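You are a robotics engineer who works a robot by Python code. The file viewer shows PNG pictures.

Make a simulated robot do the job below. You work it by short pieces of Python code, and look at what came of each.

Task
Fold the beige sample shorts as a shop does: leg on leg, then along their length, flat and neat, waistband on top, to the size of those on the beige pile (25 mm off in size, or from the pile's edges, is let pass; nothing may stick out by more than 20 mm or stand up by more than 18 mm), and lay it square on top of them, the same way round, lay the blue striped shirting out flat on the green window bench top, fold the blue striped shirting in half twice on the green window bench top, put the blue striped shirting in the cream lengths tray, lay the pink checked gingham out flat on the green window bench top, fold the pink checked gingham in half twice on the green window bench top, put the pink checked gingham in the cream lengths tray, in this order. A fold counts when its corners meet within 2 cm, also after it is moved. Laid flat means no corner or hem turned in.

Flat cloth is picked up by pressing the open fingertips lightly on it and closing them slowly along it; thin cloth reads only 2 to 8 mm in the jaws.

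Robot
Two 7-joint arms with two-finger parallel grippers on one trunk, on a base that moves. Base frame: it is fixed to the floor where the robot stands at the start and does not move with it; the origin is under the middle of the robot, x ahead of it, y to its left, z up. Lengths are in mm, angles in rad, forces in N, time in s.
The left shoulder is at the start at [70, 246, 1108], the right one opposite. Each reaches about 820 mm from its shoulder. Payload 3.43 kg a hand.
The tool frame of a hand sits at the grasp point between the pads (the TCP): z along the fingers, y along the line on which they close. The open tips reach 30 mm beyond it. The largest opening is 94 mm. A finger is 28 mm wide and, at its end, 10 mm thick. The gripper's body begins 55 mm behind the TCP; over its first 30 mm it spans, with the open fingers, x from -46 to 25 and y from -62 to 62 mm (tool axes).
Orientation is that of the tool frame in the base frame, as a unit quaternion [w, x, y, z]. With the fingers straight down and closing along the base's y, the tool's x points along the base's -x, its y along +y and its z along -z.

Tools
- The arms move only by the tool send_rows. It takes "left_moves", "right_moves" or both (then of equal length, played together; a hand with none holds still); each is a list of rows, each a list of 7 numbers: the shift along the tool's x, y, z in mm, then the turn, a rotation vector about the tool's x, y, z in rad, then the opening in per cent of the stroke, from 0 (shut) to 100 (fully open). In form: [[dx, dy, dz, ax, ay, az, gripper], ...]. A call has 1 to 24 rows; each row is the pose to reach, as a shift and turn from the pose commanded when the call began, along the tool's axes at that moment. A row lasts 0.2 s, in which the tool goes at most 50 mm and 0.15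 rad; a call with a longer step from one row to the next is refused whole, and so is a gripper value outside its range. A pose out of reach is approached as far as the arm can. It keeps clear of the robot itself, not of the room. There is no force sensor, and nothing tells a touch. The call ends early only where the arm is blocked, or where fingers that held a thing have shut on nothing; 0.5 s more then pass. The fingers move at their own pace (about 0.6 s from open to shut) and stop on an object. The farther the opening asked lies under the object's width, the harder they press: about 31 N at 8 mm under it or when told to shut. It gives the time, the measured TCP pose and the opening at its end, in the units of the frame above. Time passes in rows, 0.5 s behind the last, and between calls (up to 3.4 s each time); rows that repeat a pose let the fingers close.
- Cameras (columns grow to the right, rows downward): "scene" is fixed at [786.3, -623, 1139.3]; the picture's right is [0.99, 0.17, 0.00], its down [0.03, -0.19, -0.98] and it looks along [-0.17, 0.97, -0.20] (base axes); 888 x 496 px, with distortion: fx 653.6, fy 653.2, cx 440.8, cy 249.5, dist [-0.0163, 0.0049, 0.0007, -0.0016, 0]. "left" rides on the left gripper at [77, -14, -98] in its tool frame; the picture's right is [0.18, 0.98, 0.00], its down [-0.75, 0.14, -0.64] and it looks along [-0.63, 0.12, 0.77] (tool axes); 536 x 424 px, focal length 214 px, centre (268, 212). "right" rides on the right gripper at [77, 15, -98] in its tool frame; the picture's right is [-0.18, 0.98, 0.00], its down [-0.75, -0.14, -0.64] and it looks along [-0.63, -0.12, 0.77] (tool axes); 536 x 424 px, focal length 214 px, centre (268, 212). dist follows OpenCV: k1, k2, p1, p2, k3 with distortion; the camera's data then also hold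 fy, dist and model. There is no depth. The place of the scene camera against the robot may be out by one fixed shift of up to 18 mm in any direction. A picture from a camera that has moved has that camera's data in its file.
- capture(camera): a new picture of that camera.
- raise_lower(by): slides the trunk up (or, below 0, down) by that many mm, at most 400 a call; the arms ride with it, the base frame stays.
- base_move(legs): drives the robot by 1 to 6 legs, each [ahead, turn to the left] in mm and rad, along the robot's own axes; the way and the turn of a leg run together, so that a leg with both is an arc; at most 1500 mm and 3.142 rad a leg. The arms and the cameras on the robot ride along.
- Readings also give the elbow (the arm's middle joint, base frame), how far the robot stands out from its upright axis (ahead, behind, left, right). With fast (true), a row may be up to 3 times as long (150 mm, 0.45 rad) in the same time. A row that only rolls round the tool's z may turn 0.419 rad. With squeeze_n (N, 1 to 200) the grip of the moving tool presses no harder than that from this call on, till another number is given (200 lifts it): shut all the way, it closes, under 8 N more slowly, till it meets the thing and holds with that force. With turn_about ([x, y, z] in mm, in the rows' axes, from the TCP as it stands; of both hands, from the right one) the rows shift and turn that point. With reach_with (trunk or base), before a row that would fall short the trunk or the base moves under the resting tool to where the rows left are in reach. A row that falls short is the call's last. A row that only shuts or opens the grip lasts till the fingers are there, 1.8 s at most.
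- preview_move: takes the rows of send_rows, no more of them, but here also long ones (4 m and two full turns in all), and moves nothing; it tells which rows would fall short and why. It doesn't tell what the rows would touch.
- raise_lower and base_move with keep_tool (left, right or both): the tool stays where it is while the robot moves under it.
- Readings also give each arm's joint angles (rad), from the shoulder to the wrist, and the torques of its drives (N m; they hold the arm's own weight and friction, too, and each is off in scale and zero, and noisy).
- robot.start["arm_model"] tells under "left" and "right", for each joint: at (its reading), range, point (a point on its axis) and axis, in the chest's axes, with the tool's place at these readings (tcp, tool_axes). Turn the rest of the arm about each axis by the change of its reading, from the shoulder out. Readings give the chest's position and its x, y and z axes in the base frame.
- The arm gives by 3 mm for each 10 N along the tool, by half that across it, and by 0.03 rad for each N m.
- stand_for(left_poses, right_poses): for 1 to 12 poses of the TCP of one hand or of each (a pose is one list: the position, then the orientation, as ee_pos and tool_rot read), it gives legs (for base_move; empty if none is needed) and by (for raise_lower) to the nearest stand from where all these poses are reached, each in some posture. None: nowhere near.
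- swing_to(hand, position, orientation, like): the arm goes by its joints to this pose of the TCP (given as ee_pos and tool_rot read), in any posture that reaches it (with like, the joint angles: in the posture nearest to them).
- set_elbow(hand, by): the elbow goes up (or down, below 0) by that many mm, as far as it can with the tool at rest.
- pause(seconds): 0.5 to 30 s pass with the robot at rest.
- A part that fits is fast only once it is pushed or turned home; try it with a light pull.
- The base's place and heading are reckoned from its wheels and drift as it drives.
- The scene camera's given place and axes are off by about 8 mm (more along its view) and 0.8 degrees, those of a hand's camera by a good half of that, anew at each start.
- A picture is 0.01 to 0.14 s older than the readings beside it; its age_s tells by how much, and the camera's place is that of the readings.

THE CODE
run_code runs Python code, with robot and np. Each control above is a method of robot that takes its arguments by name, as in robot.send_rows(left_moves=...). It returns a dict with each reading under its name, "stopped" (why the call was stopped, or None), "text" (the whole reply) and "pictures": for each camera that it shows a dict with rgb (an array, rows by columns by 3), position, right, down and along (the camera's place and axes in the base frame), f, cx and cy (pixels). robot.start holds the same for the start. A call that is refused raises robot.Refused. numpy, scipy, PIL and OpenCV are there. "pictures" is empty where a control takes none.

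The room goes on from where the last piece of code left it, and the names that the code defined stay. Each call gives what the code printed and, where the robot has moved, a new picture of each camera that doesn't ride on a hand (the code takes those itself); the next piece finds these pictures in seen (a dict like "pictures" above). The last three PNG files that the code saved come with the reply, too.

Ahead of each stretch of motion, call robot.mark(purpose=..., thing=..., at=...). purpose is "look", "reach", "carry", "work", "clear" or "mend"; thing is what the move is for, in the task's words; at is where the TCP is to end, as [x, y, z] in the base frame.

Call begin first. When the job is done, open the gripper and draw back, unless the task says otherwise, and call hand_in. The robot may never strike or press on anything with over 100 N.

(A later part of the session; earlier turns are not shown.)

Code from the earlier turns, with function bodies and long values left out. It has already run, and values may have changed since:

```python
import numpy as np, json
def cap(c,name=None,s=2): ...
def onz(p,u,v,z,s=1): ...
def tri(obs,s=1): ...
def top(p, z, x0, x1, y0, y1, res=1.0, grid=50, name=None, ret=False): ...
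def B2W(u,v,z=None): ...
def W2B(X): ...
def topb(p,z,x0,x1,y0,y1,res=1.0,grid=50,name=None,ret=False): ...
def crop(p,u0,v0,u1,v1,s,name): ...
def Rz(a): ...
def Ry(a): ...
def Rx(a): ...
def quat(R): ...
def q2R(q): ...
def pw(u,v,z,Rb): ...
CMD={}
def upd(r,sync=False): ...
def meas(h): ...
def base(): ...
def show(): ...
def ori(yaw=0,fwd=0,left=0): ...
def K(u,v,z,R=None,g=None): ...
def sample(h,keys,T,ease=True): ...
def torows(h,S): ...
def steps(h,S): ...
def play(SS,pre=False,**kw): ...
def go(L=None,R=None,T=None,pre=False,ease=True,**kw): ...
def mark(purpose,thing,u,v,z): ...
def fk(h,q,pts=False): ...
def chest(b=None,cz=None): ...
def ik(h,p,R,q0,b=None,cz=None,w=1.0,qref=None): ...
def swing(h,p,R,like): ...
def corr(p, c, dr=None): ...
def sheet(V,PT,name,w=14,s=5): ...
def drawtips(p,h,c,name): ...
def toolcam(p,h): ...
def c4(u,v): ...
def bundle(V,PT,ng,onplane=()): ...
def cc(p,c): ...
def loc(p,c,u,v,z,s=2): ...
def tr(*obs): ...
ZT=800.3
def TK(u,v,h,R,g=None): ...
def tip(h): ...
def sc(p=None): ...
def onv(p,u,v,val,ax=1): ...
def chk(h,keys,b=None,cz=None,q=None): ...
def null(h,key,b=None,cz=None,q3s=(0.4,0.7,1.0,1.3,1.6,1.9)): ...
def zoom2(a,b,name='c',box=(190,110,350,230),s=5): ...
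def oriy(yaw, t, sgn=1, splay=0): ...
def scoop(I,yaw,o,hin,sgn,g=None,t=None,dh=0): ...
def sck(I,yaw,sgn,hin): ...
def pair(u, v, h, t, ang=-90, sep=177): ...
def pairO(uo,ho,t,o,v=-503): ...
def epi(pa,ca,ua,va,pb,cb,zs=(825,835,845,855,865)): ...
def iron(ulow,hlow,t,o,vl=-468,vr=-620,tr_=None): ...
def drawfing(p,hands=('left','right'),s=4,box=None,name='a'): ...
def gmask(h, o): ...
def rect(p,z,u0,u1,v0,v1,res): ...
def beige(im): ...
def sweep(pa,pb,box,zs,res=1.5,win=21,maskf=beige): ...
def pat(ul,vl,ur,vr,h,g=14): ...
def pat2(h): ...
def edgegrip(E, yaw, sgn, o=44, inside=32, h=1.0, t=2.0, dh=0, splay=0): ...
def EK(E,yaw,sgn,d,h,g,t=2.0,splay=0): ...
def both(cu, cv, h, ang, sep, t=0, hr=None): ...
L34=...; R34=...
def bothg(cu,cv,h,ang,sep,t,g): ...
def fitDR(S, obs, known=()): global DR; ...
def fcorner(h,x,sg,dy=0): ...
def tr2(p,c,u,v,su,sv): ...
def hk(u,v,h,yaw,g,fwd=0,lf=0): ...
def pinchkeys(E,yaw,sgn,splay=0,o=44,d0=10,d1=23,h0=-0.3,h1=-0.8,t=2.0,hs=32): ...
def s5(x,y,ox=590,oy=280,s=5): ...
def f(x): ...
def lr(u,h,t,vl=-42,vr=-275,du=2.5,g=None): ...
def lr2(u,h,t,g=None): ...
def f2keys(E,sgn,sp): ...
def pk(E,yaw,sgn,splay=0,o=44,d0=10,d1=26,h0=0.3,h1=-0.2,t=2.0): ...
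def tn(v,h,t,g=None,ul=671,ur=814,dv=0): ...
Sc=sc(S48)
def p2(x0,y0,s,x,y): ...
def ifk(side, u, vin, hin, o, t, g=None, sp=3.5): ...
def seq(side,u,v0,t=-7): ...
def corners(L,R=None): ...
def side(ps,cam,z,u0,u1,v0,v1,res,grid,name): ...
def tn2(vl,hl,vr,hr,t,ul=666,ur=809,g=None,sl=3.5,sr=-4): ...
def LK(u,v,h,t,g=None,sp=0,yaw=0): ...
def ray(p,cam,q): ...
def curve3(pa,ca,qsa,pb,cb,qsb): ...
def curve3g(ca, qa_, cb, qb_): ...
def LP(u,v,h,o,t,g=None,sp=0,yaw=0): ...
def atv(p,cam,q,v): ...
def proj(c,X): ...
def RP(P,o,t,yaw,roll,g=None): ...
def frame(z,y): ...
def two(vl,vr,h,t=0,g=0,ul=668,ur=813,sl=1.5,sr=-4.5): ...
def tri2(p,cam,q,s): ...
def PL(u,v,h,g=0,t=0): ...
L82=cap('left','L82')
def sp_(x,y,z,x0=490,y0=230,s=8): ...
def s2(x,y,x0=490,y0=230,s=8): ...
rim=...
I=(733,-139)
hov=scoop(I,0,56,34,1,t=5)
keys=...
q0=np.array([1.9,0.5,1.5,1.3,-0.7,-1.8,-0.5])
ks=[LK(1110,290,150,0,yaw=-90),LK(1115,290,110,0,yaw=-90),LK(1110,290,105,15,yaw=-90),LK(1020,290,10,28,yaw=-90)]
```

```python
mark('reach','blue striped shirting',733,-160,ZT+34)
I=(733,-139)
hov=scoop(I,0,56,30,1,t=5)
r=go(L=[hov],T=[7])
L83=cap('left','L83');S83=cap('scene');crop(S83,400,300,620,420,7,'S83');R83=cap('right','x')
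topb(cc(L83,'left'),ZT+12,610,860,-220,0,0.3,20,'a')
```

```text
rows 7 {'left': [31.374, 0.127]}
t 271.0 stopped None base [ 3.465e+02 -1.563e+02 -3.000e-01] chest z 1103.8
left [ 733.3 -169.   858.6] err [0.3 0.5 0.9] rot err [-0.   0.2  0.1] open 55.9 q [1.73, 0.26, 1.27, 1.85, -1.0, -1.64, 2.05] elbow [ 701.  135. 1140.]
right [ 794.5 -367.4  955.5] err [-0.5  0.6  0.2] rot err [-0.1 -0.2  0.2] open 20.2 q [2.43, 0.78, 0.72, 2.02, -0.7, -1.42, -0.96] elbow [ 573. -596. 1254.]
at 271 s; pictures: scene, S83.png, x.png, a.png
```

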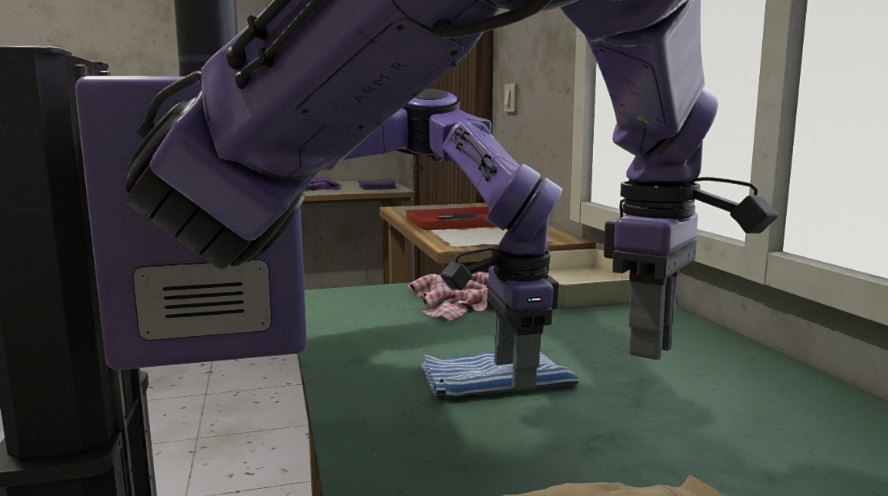

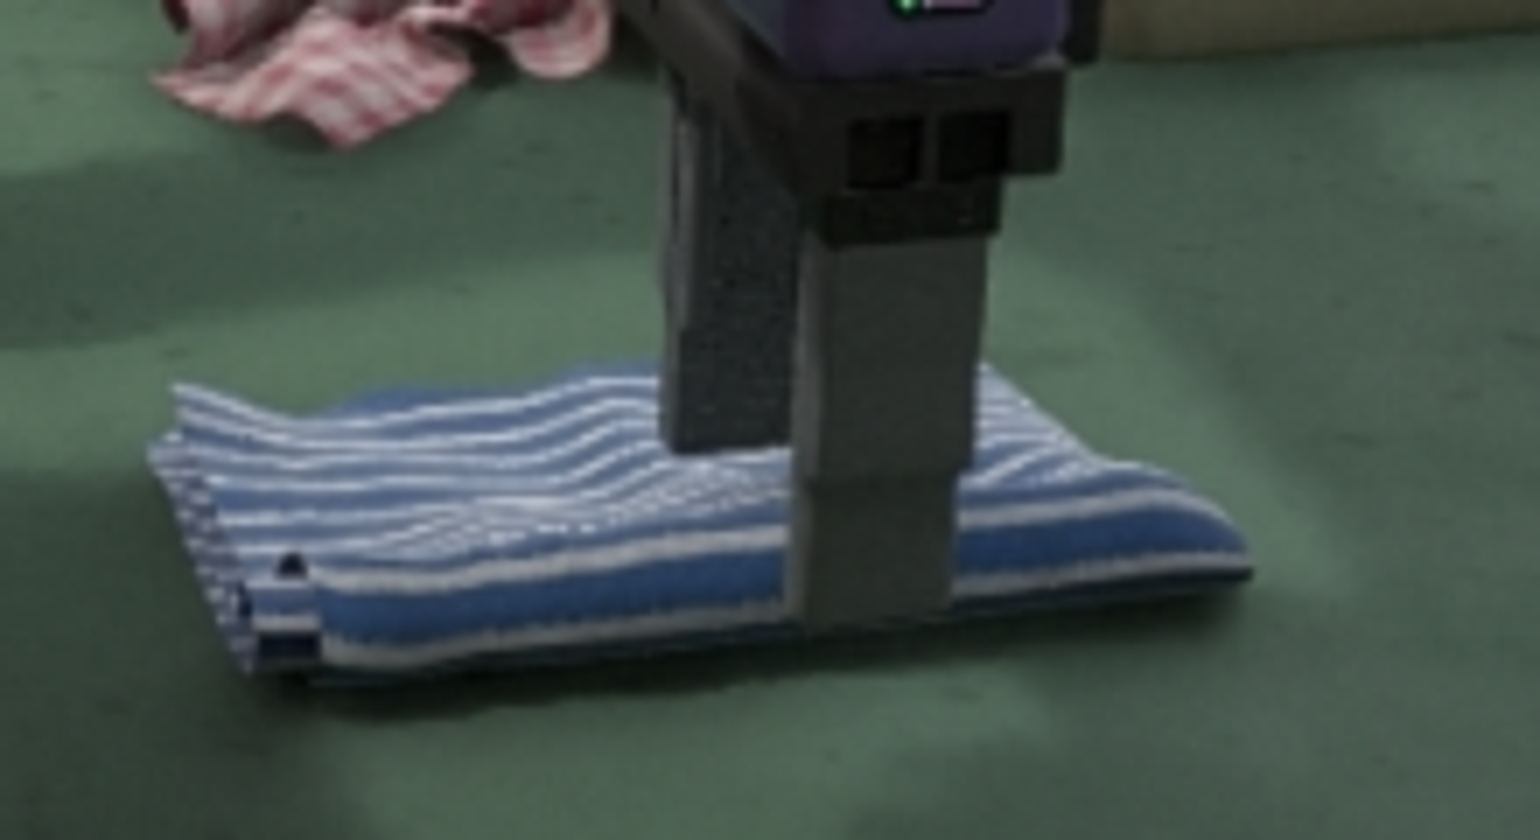

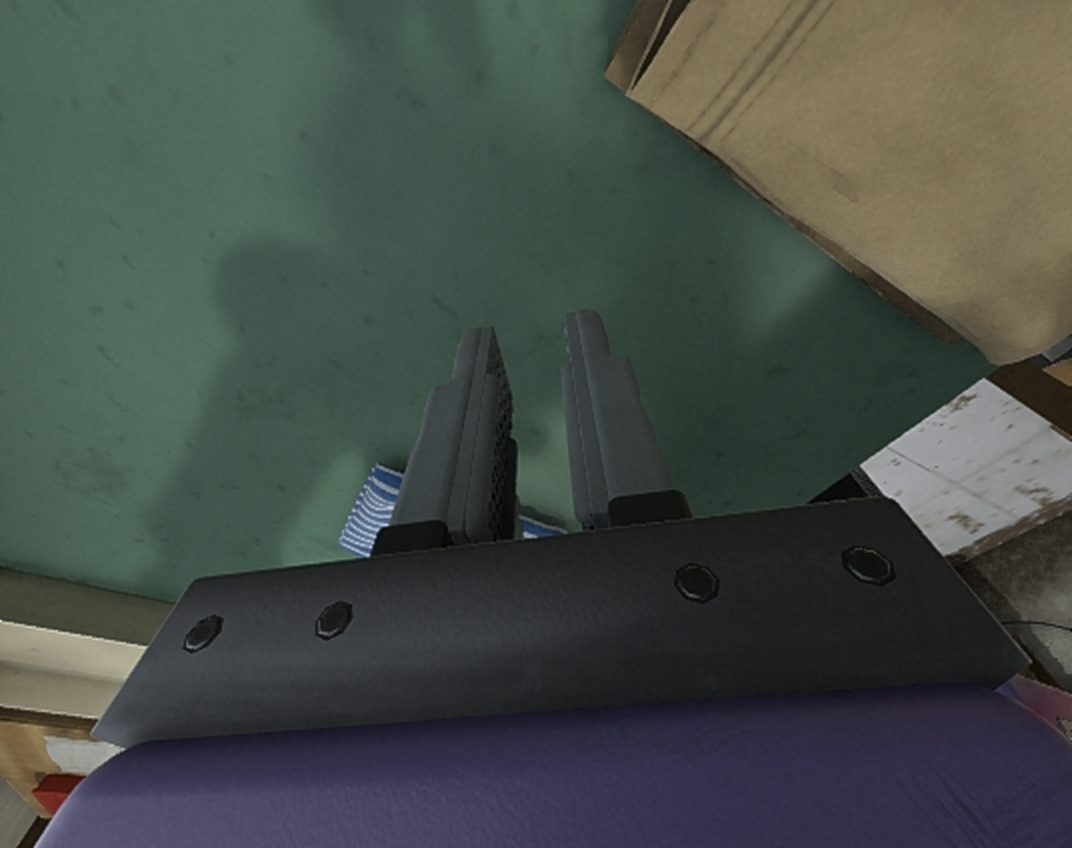

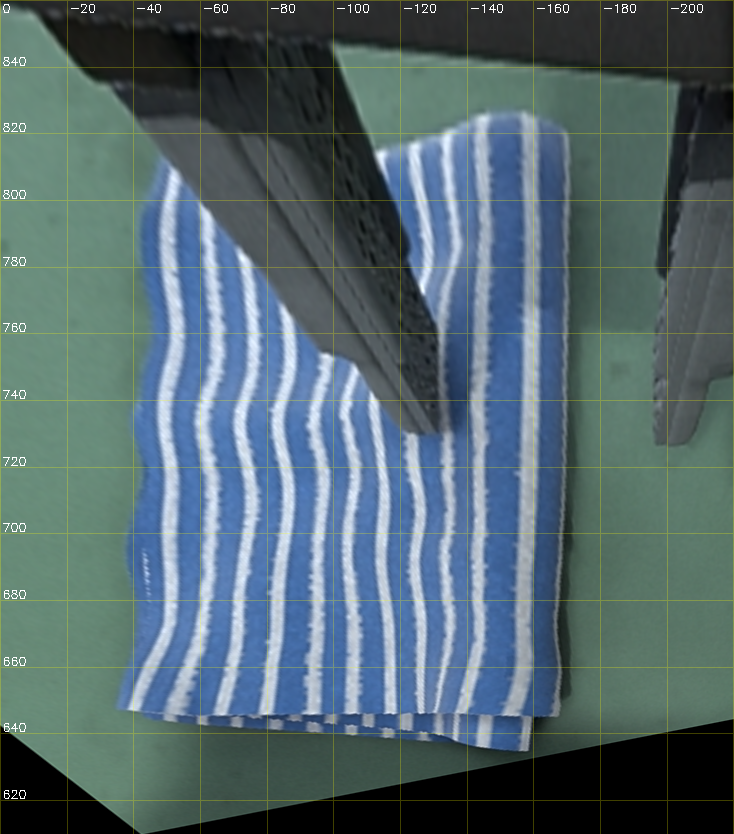

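```python
mark('reach','blue striped shirting',733,-140,ZT+32)
I=(733,-135)
ks=[scoop(I,0,56,10,1,t=5,g=56),scoop(I,0,56,4,1,g=56),scoop(I,0,41,4,1,g=45),scoop(I,0,28,4,1,g=32),scoop(I,0,18,4,1,g=20),scoop(I,0,8,4,1,g=0,t=13,dh=1)]
r=go(L=ks,T=[2,1,2,2,2,2],ease=False)
L84=cap('left','L84');S84=cap('scene');crop(S84,400,300,620,420,7,'S84')
```

```text
rows 11 {'left': [10.198, 0.028]}
t 273.9 stopped None base [ 3.465e+02 -1.563e+02 -3.000e-01] chest z 1103.3
left [ 733.1 -146.5  836.6] err [ 0.1 -0.8  3. ] rot err [ 0.  -0.   0.1] open 3.5 q [1.73, 0.22, 1.2, 1.83, -0.97, -1.72, 2.09] elbow [ 702.  124. 1139.]
right [ 794.  -367.8  955.7] err [-1.   0.2  0.4] rot err [-0.1 -0.2  0.2] open 20.2 q [2.43, 0.79, 0.72, 2.02, -0.7, -1.42, -0.96] elbow [ 573. -596. 1254.]
at 274 s; pictures: scene, L84.png, scene.png, S84.png
```

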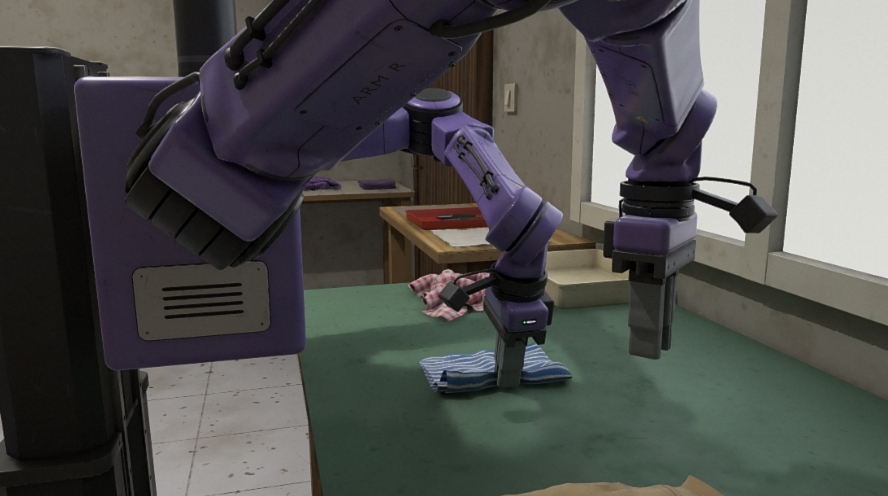

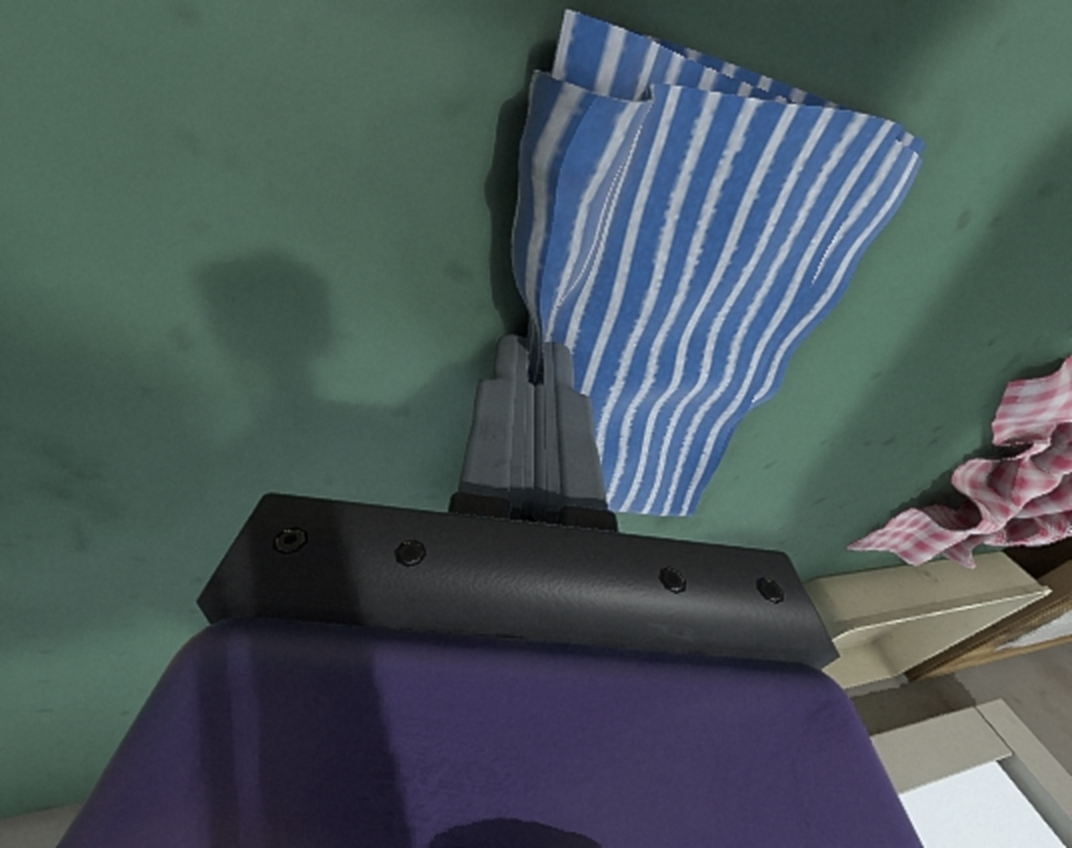

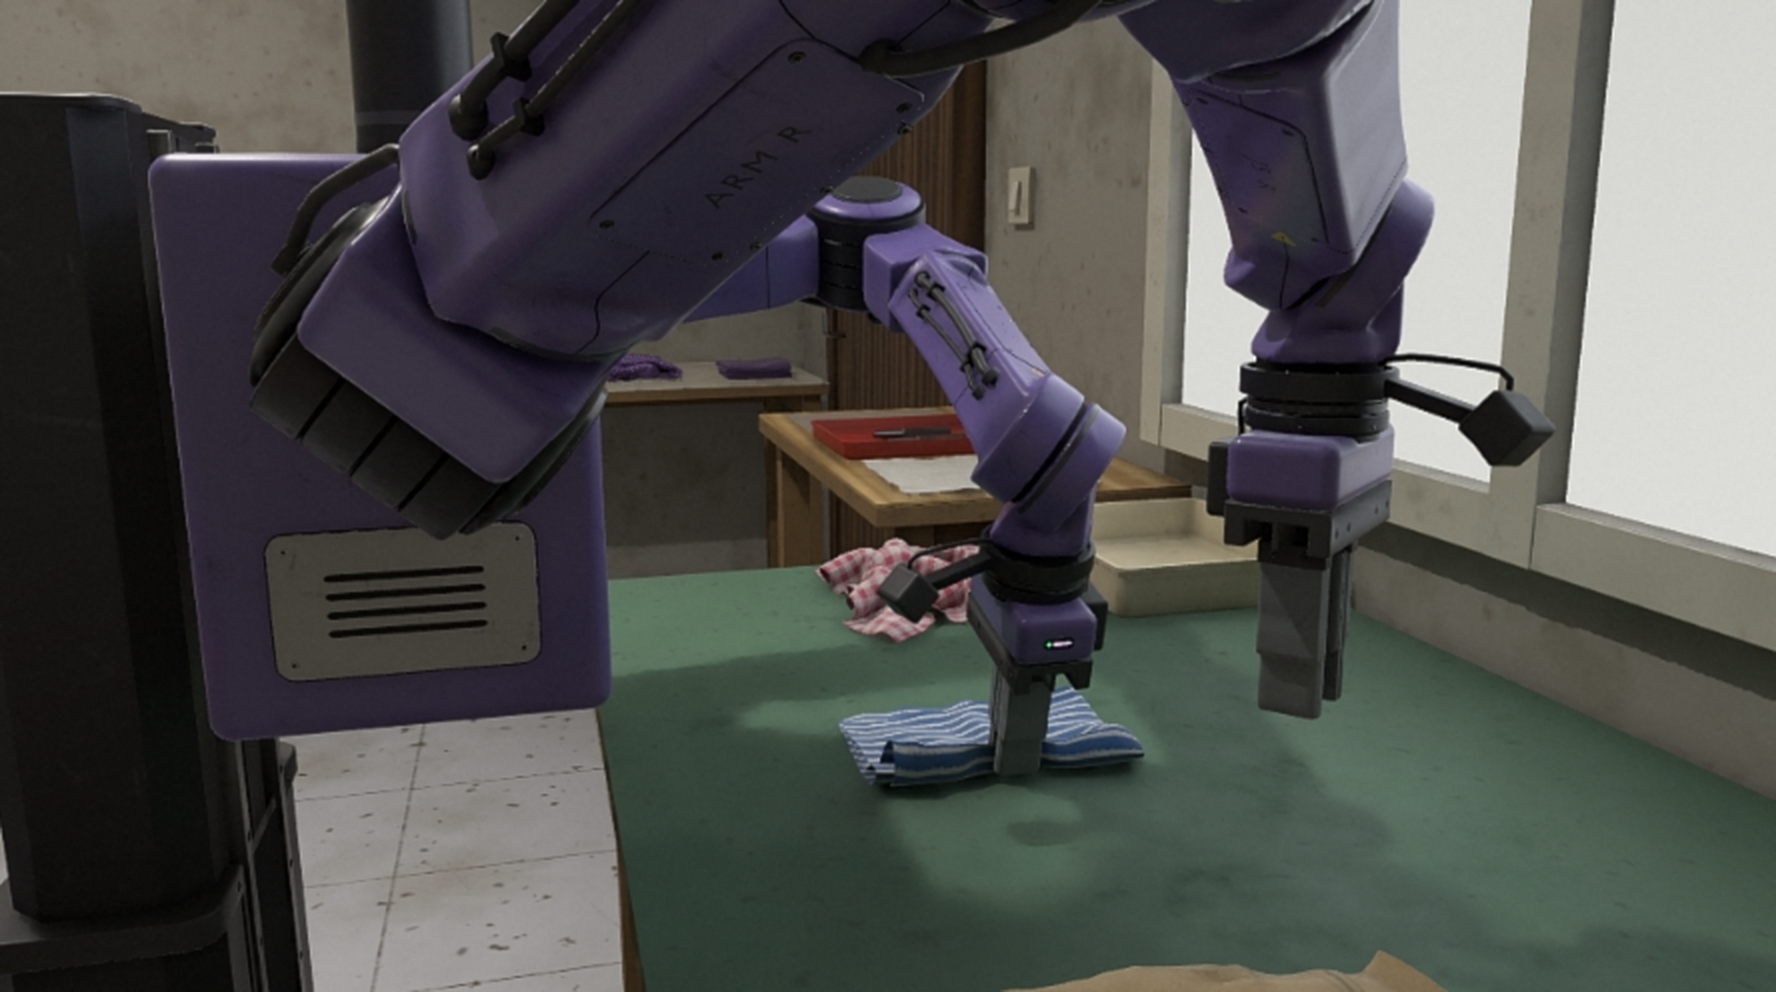

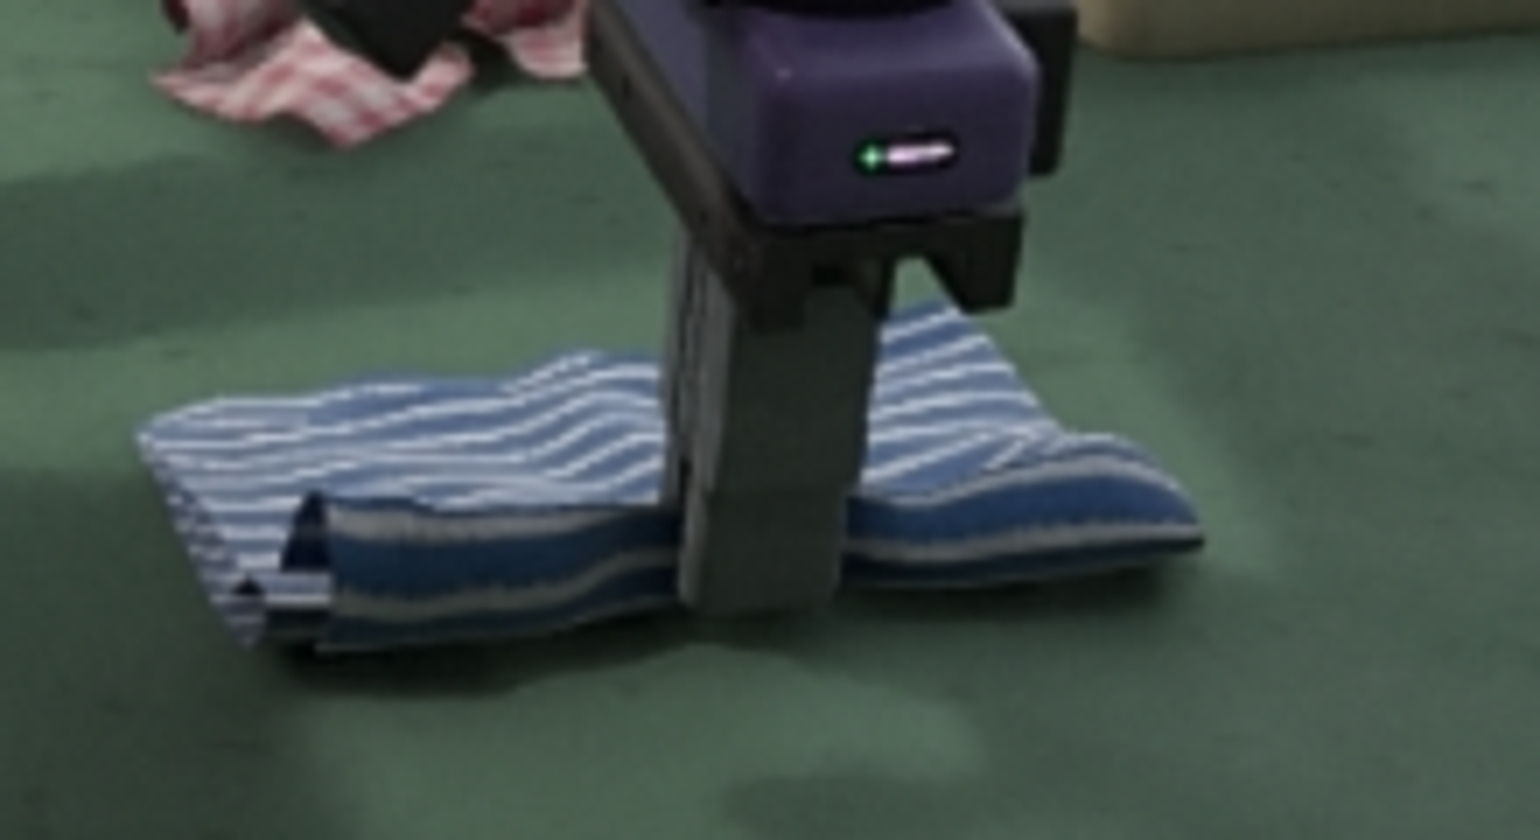

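```python
mark('carry','blue striped shirting',745,-45,ZT+195)
ks=[LK(733,-130,45,12),LK(735,-100,100,6),LK(745,-45,165,0)]
r=go(L=ks,T=[3,3,4])
L85=cap('left','L85');S85=cap('scene','x');crop(S85,400,220,620,420,5,'S85')
```

```text
rows 10 {'left': [26.141, 0.042]}
t 276.5 stopped None base [ 3.465e+02 -1.563e+02 -3.000e-01] chest z 1103.4
left [745.2 -44.5 996. ] err [0.2 0.5 0.7] rot err [-0.2 -0.2 -0.1] open 3.5 q [1.99, 0.78, 1.39, 2.1, -0.67, -1.84, 1.88] elbow [ 626.  270. 1191.]
right [ 794.7 -367.8  955.5] err [-0.3  0.2  0.2] rot err [-0.1 -0.2  0.2] open 20.2 q [2.43, 0.79, 0.72, 2.02, -0.7, -1.42, -0.96] elbow [ 573. -596. 1254.]
at 278 s; pictures: scene, L85.png, x.png, S85.png
```

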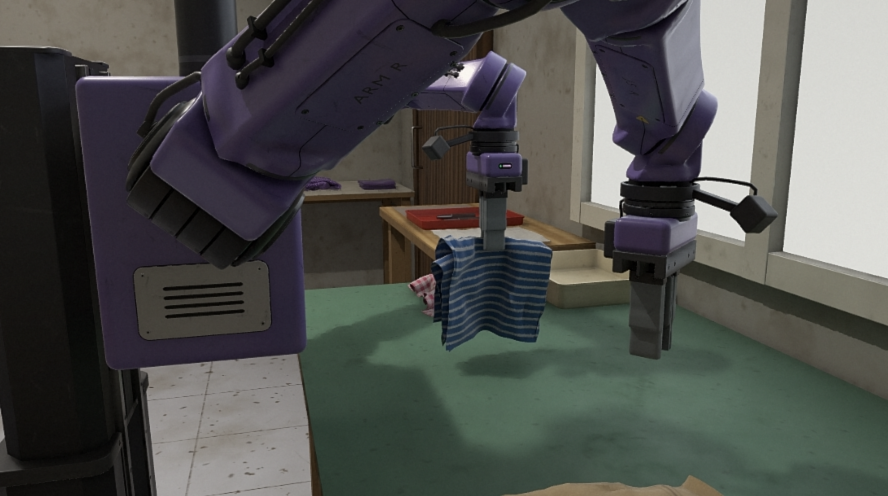

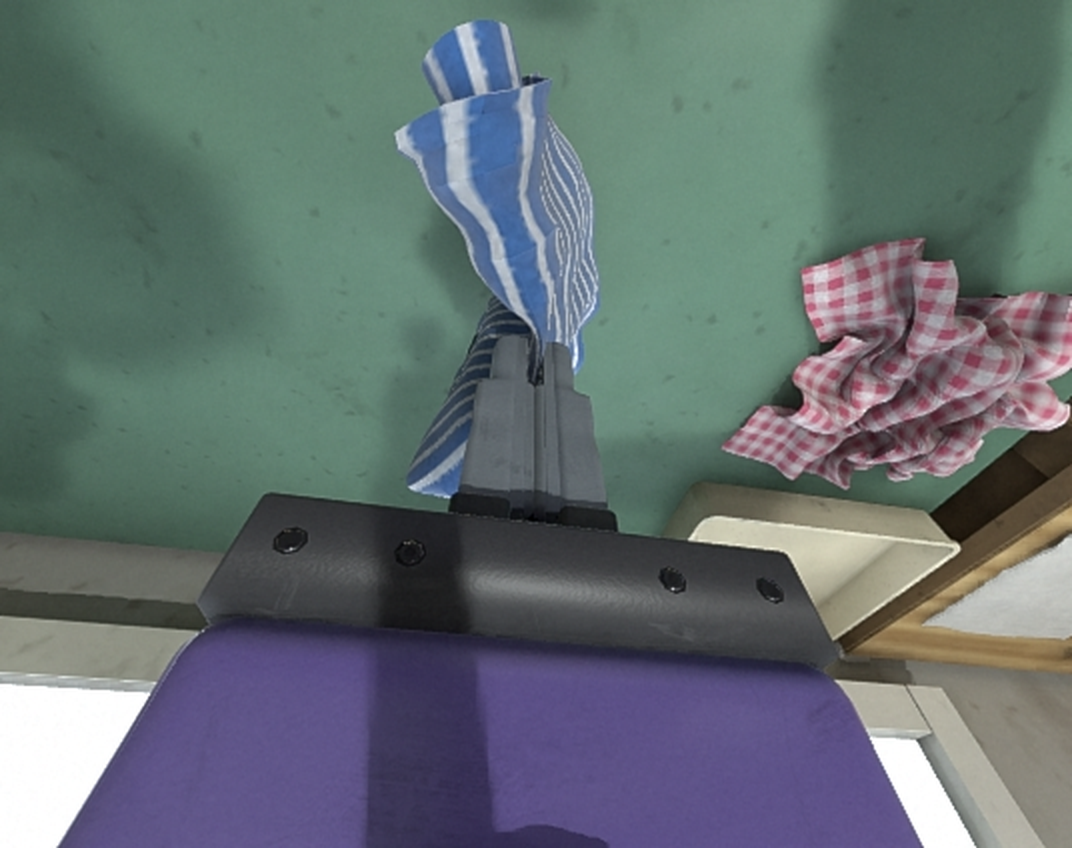

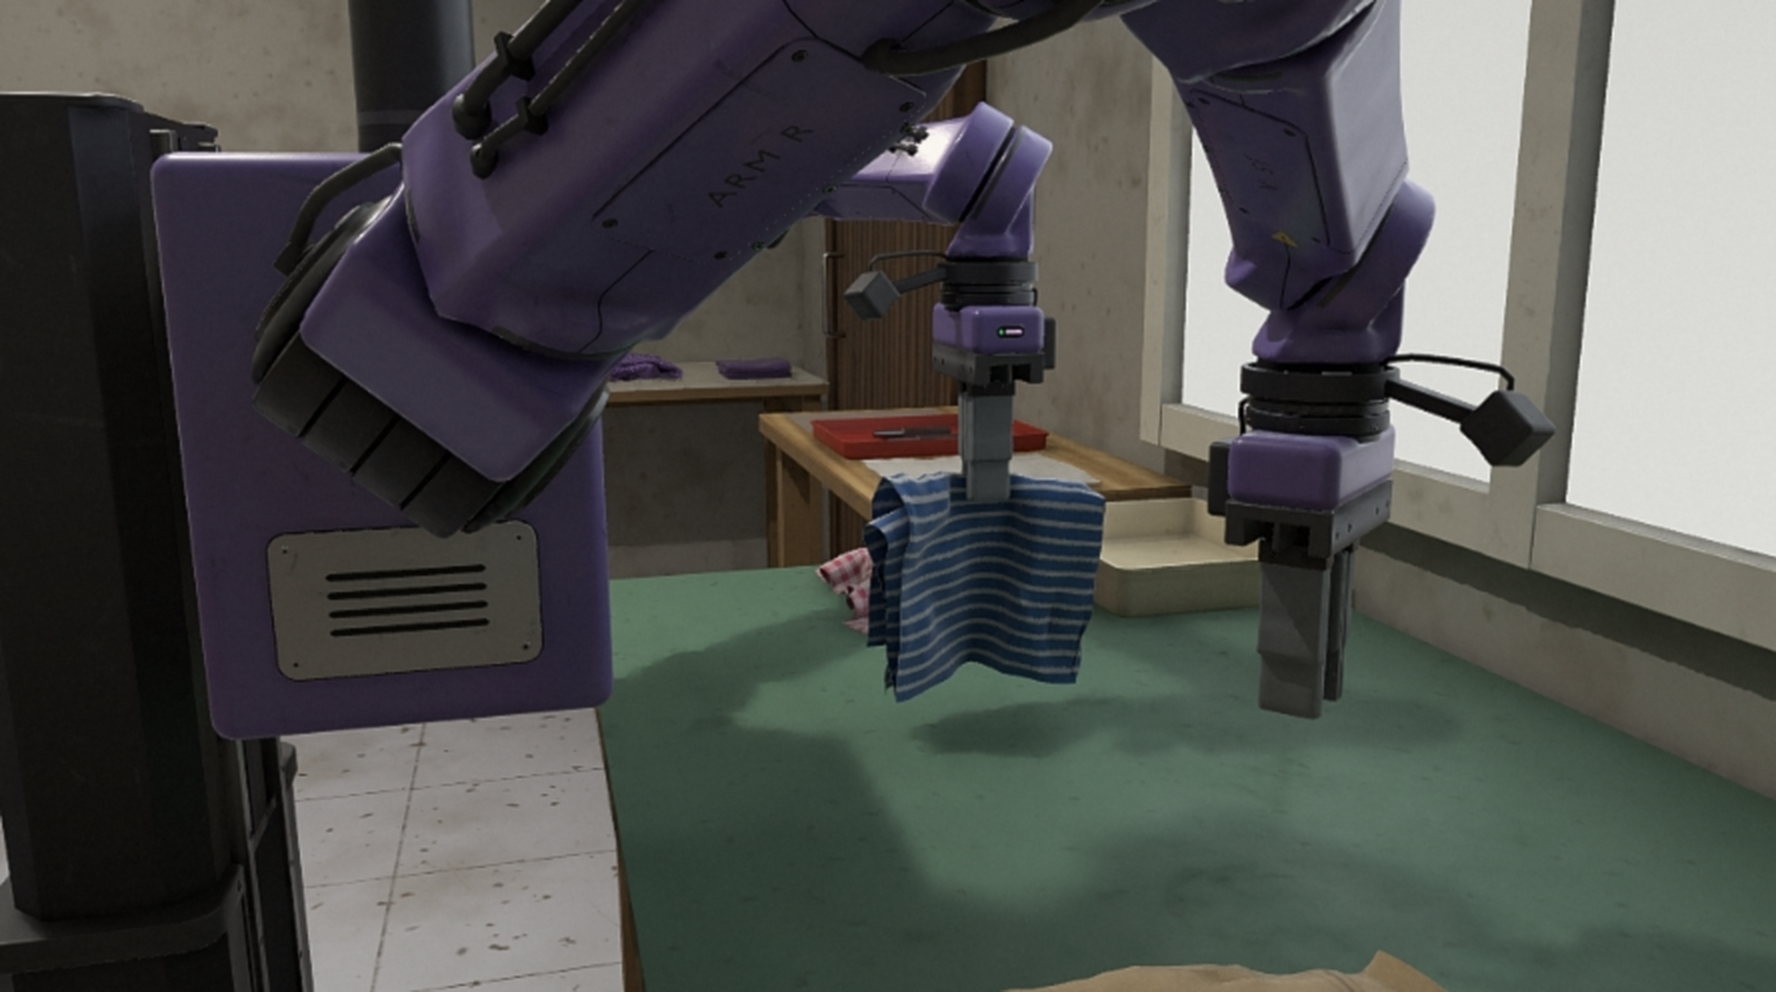

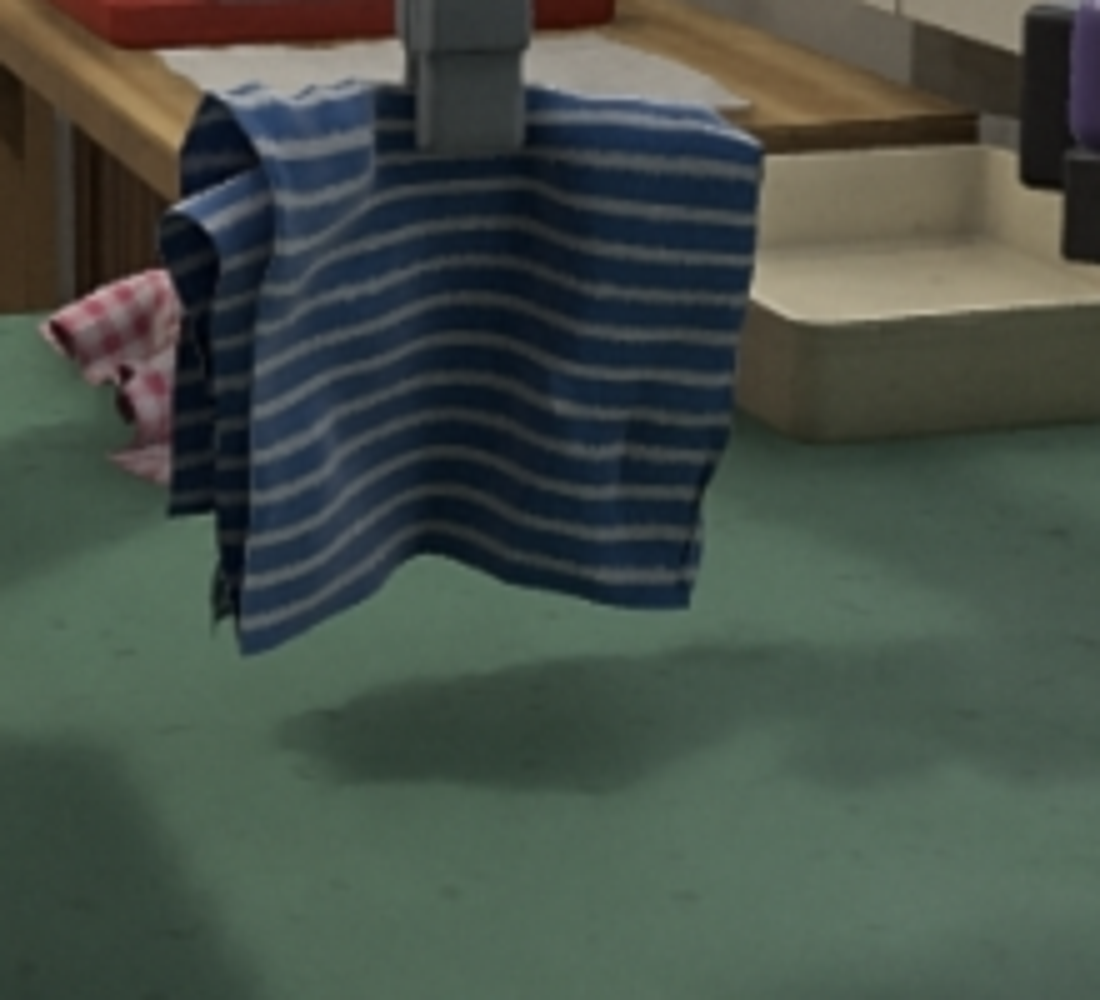

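```python
crop(S85,420,230,500,360,9,'a');crop(L85,170,0,330,270,4,'b');R85=cap('right','R85')
```

```text
at 278 s; pictures: a.png, b.png, R85.png
```

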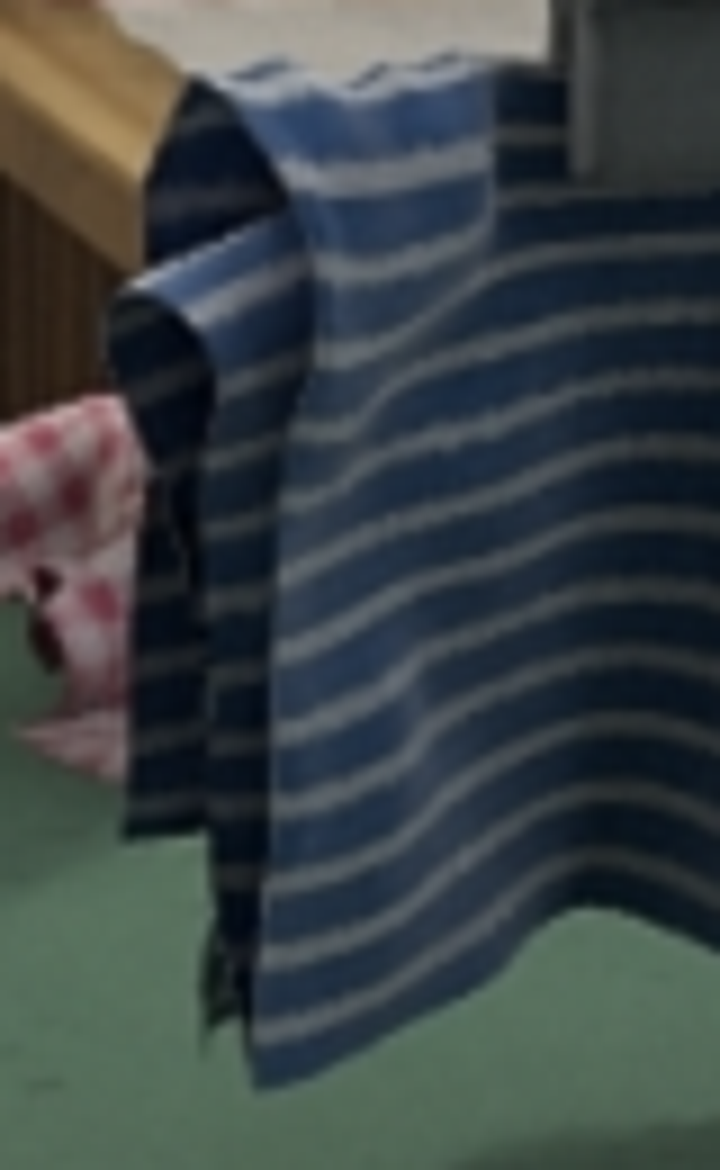

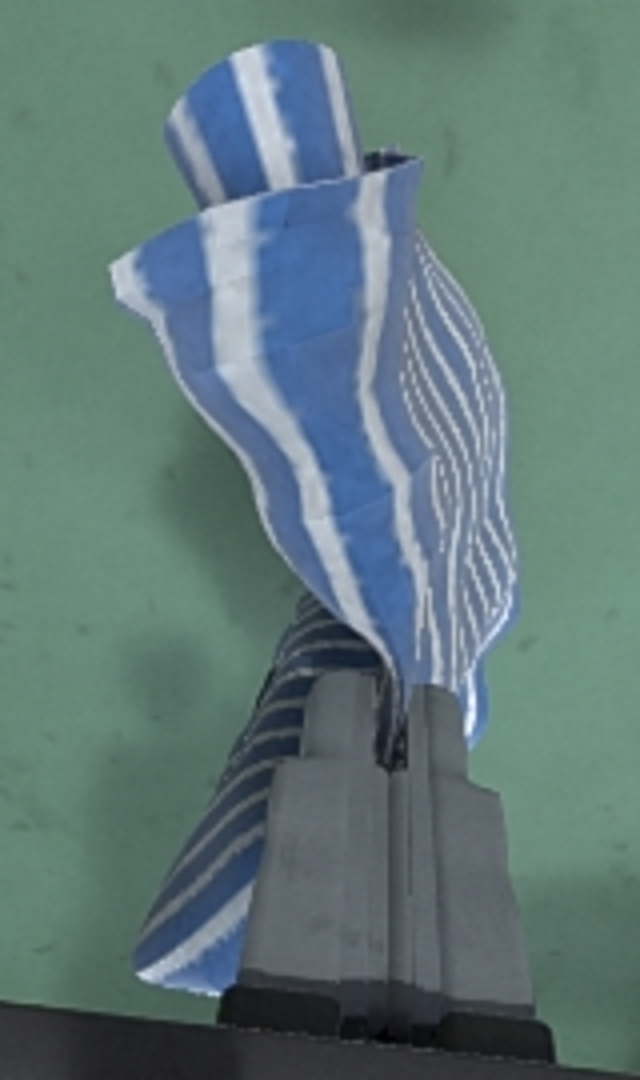

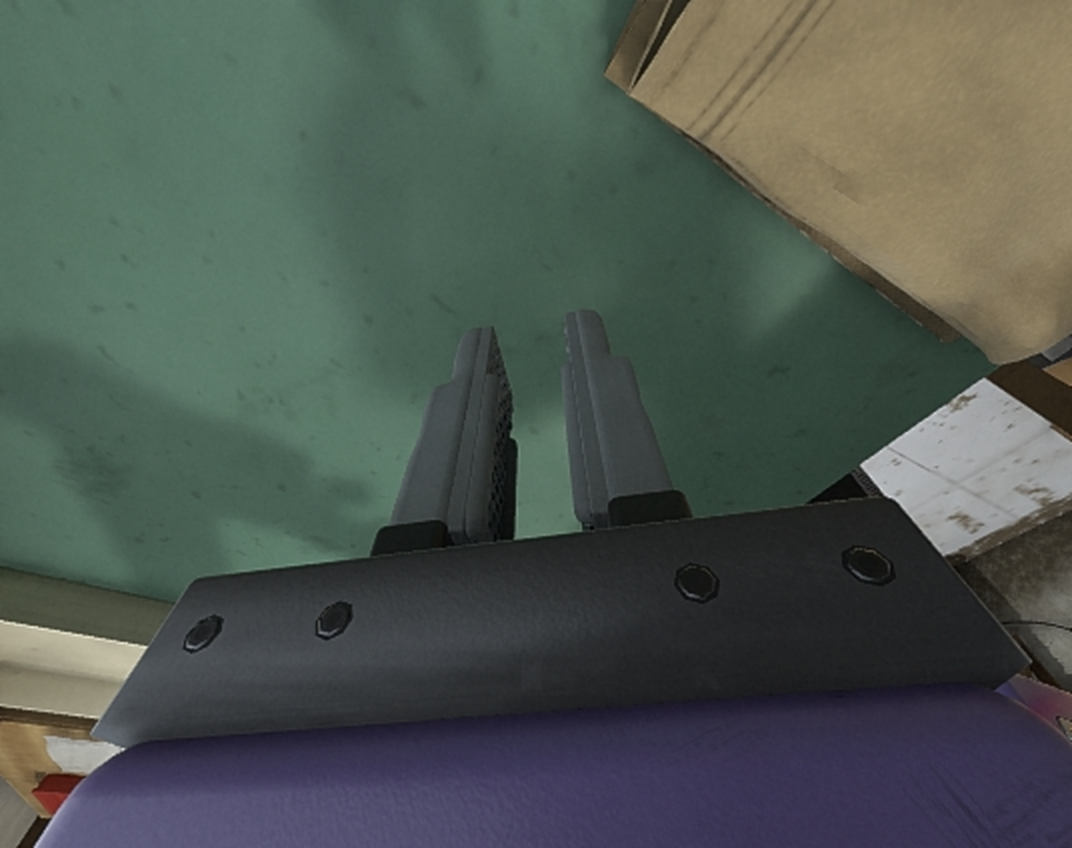

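```python
def onv(x,y,v):
    o,d=ray(Sc,x,y,2) if False else (None,None)
    A=W2B(onz(Sc,x,y,1000.,2));C=W2B(np.array(Sc['position'],float))
    d=A-C;return (C+d*(v-C[1])/d[1]).round(0)
for v in(-250,-300,-340): print(v,'chest corner',onv(608,697,v),'back',onv(225,738,v))
for v in(-80,-156,-240): print(v,'column front',onv(295,770,v),onv(312,980,v),onv(250,900,v))
q0=np.array([1.9,0.5,1.5,1.3,-0.7,-1.8,0.8])
ks=[LK(1053,400,185,8),LK(1053,400,130,10),LK(1053,450,100,35),LK(1053,215,10,22)]
for b in [(440,-156.3,-0.3),(440,-165,-10),(430,-165,-15)]:
    print(b)
    for k in ks: chk('left',[k],b=b,q=q0)
```

```text
-250 chest corner [ 470. -250.  918.] back [ 288. -250.  915.]
-300 chest corner [ 469. -300.  936.] back [ 301. -300.  933.]
-340 chest corner [ 468. -340.  950.] back [ 311. -340.  948.]
-80 column front [283. -80. 829.] [280. -80. 685.] [249. -80. 746.]
-156 column front [ 299. -156.  859.] [ 296. -156.  728.] [ 268. -156.  783.]
-240 column front [ 316. -240.  891.] [ 313. -240.  776.] [ 288. -240.  824.]
(440, -156.3, -0.3)
left [1053.  396. 1015.] q [ 1.83  0.75  1.34  0.53 -0.87 -2.05  0.45] err 0.0 elbow [ 737.  265. 1155.]
left [1053.  395.  960.] q [ 1.76  0.83  1.3   0.69 -0.96 -1.9   0.46] err 0.0 elbow [ 727.  282. 1136.]
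left [1053.  433.  925.] q [ 1.76  0.85  1.1   0.87 -1.36 -1.7   0.6 ] err 0.0 elbow [ 723.  288. 1129.]
left [1053.  204.  838.] q [ 1.67  0.68  1.12  1.19 -1.16 -1.72  1.07] err 0.0 elbow [ 754.  249. 1115.]
(440, -165, -10)
left [1053.  396. 1015.] q [ 1.92  1.15  1.34  0.84 -0.94 -2.12  0.55] err 0.0 elbow [ 732.  290. 1147.]
left [1053.  395.  960.] q [ 1.83  1.2   1.31  0.94 -1.03 -1.95  0.53] err 0.0 elbow [ 724.  299. 1130.]
left [1053.  433.  925.] q [ 1.8   1.22  1.17  1.09 -1.47 -1.78  0.65] err 0.0 elbow [ 720.  302. 1120.]
left [1053.  204.  838.] q [ 1.71  1.03  1.12  1.41 -1.23 -1.76  1.14] err 0.0 elbow [ 762.  267. 1114.]
(430, -165, -15)
left [1053.  396. 1015.] q [ 1.95  1.27  1.37  0.86 -0.98 -2.16  0.56] err 0.0 elbow [ 734.  286. 1140.]
left [1053.  395.  960.] q [ 1.85  1.33  1.34  0.96 -1.06 -1.98  0.53] err 0.0 elbow [ 725.  295. 1124.]
left [1053.  433.  925.] q [ 1.79  1.35  1.22  1.12 -1.52 -1.8   0.63] err 0.0 elbow [ 720.  299. 1113.]
left [1053.  204.  838.] q [ 1.71  1.17  1.14  1.46 -1.26 -1.78  1.14] err 0.0 elbow [ 760.  267. 1110.]
at 278 s; pictures: none, as the robot has not moved
```

```python
mark('carry','blue striped shirting',1053,330,ZT+232)
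r=robot.base_move(legs=[[105,0]]);upd(r,True);print(r['stopped'],base())
CMD['left'][2]=0.
ks=[LK(985,50,200,2),LK(1050,190,204,4),LK(1053,330,202,6)]
r=go(L=ks,T=[5,4,5],pre=True)
if 'short' not in r['text']:
    r=go(L=ks,T=[5,4,5])
L86=cap('left','L86');S86=cap('scene','x');crop(S86,480,150,720,330,6,'S86')
```

```text
None [ 4.46964838e+02 -1.59501986e+02 -4.19979274e-02]
rows 14 {'left': [42.016, 0.009]}
every row is in reach
rows 14 {'left': [42.016, 0.009]}
t 283.5 stopped None base [ 447.1 -159.5   -0. ] chest z 1103.6
left [1051.1  327.5 1033. ] err [-1.9  0.6  0.9] rot err [-0.1 -0.2 -0.2] open 3.5 q [1.83, 0.88, 1.49, 0.93, -0.84, -2.21, 0.8] elbow [ 722.  292. 1155.]
right [ 899.7 -368.2  955.3] err [-1.1  0.3  0.5] rot err [-0.1 -0.1  0. ] open 20.2 q [2.43, 0.79, 0.72, 2.02, -0.7, -1.42, -0.96] elbow [ 678. -596. 1254.]
at 285 s; pictures: scene, L86.png, x.png, S86.png
```

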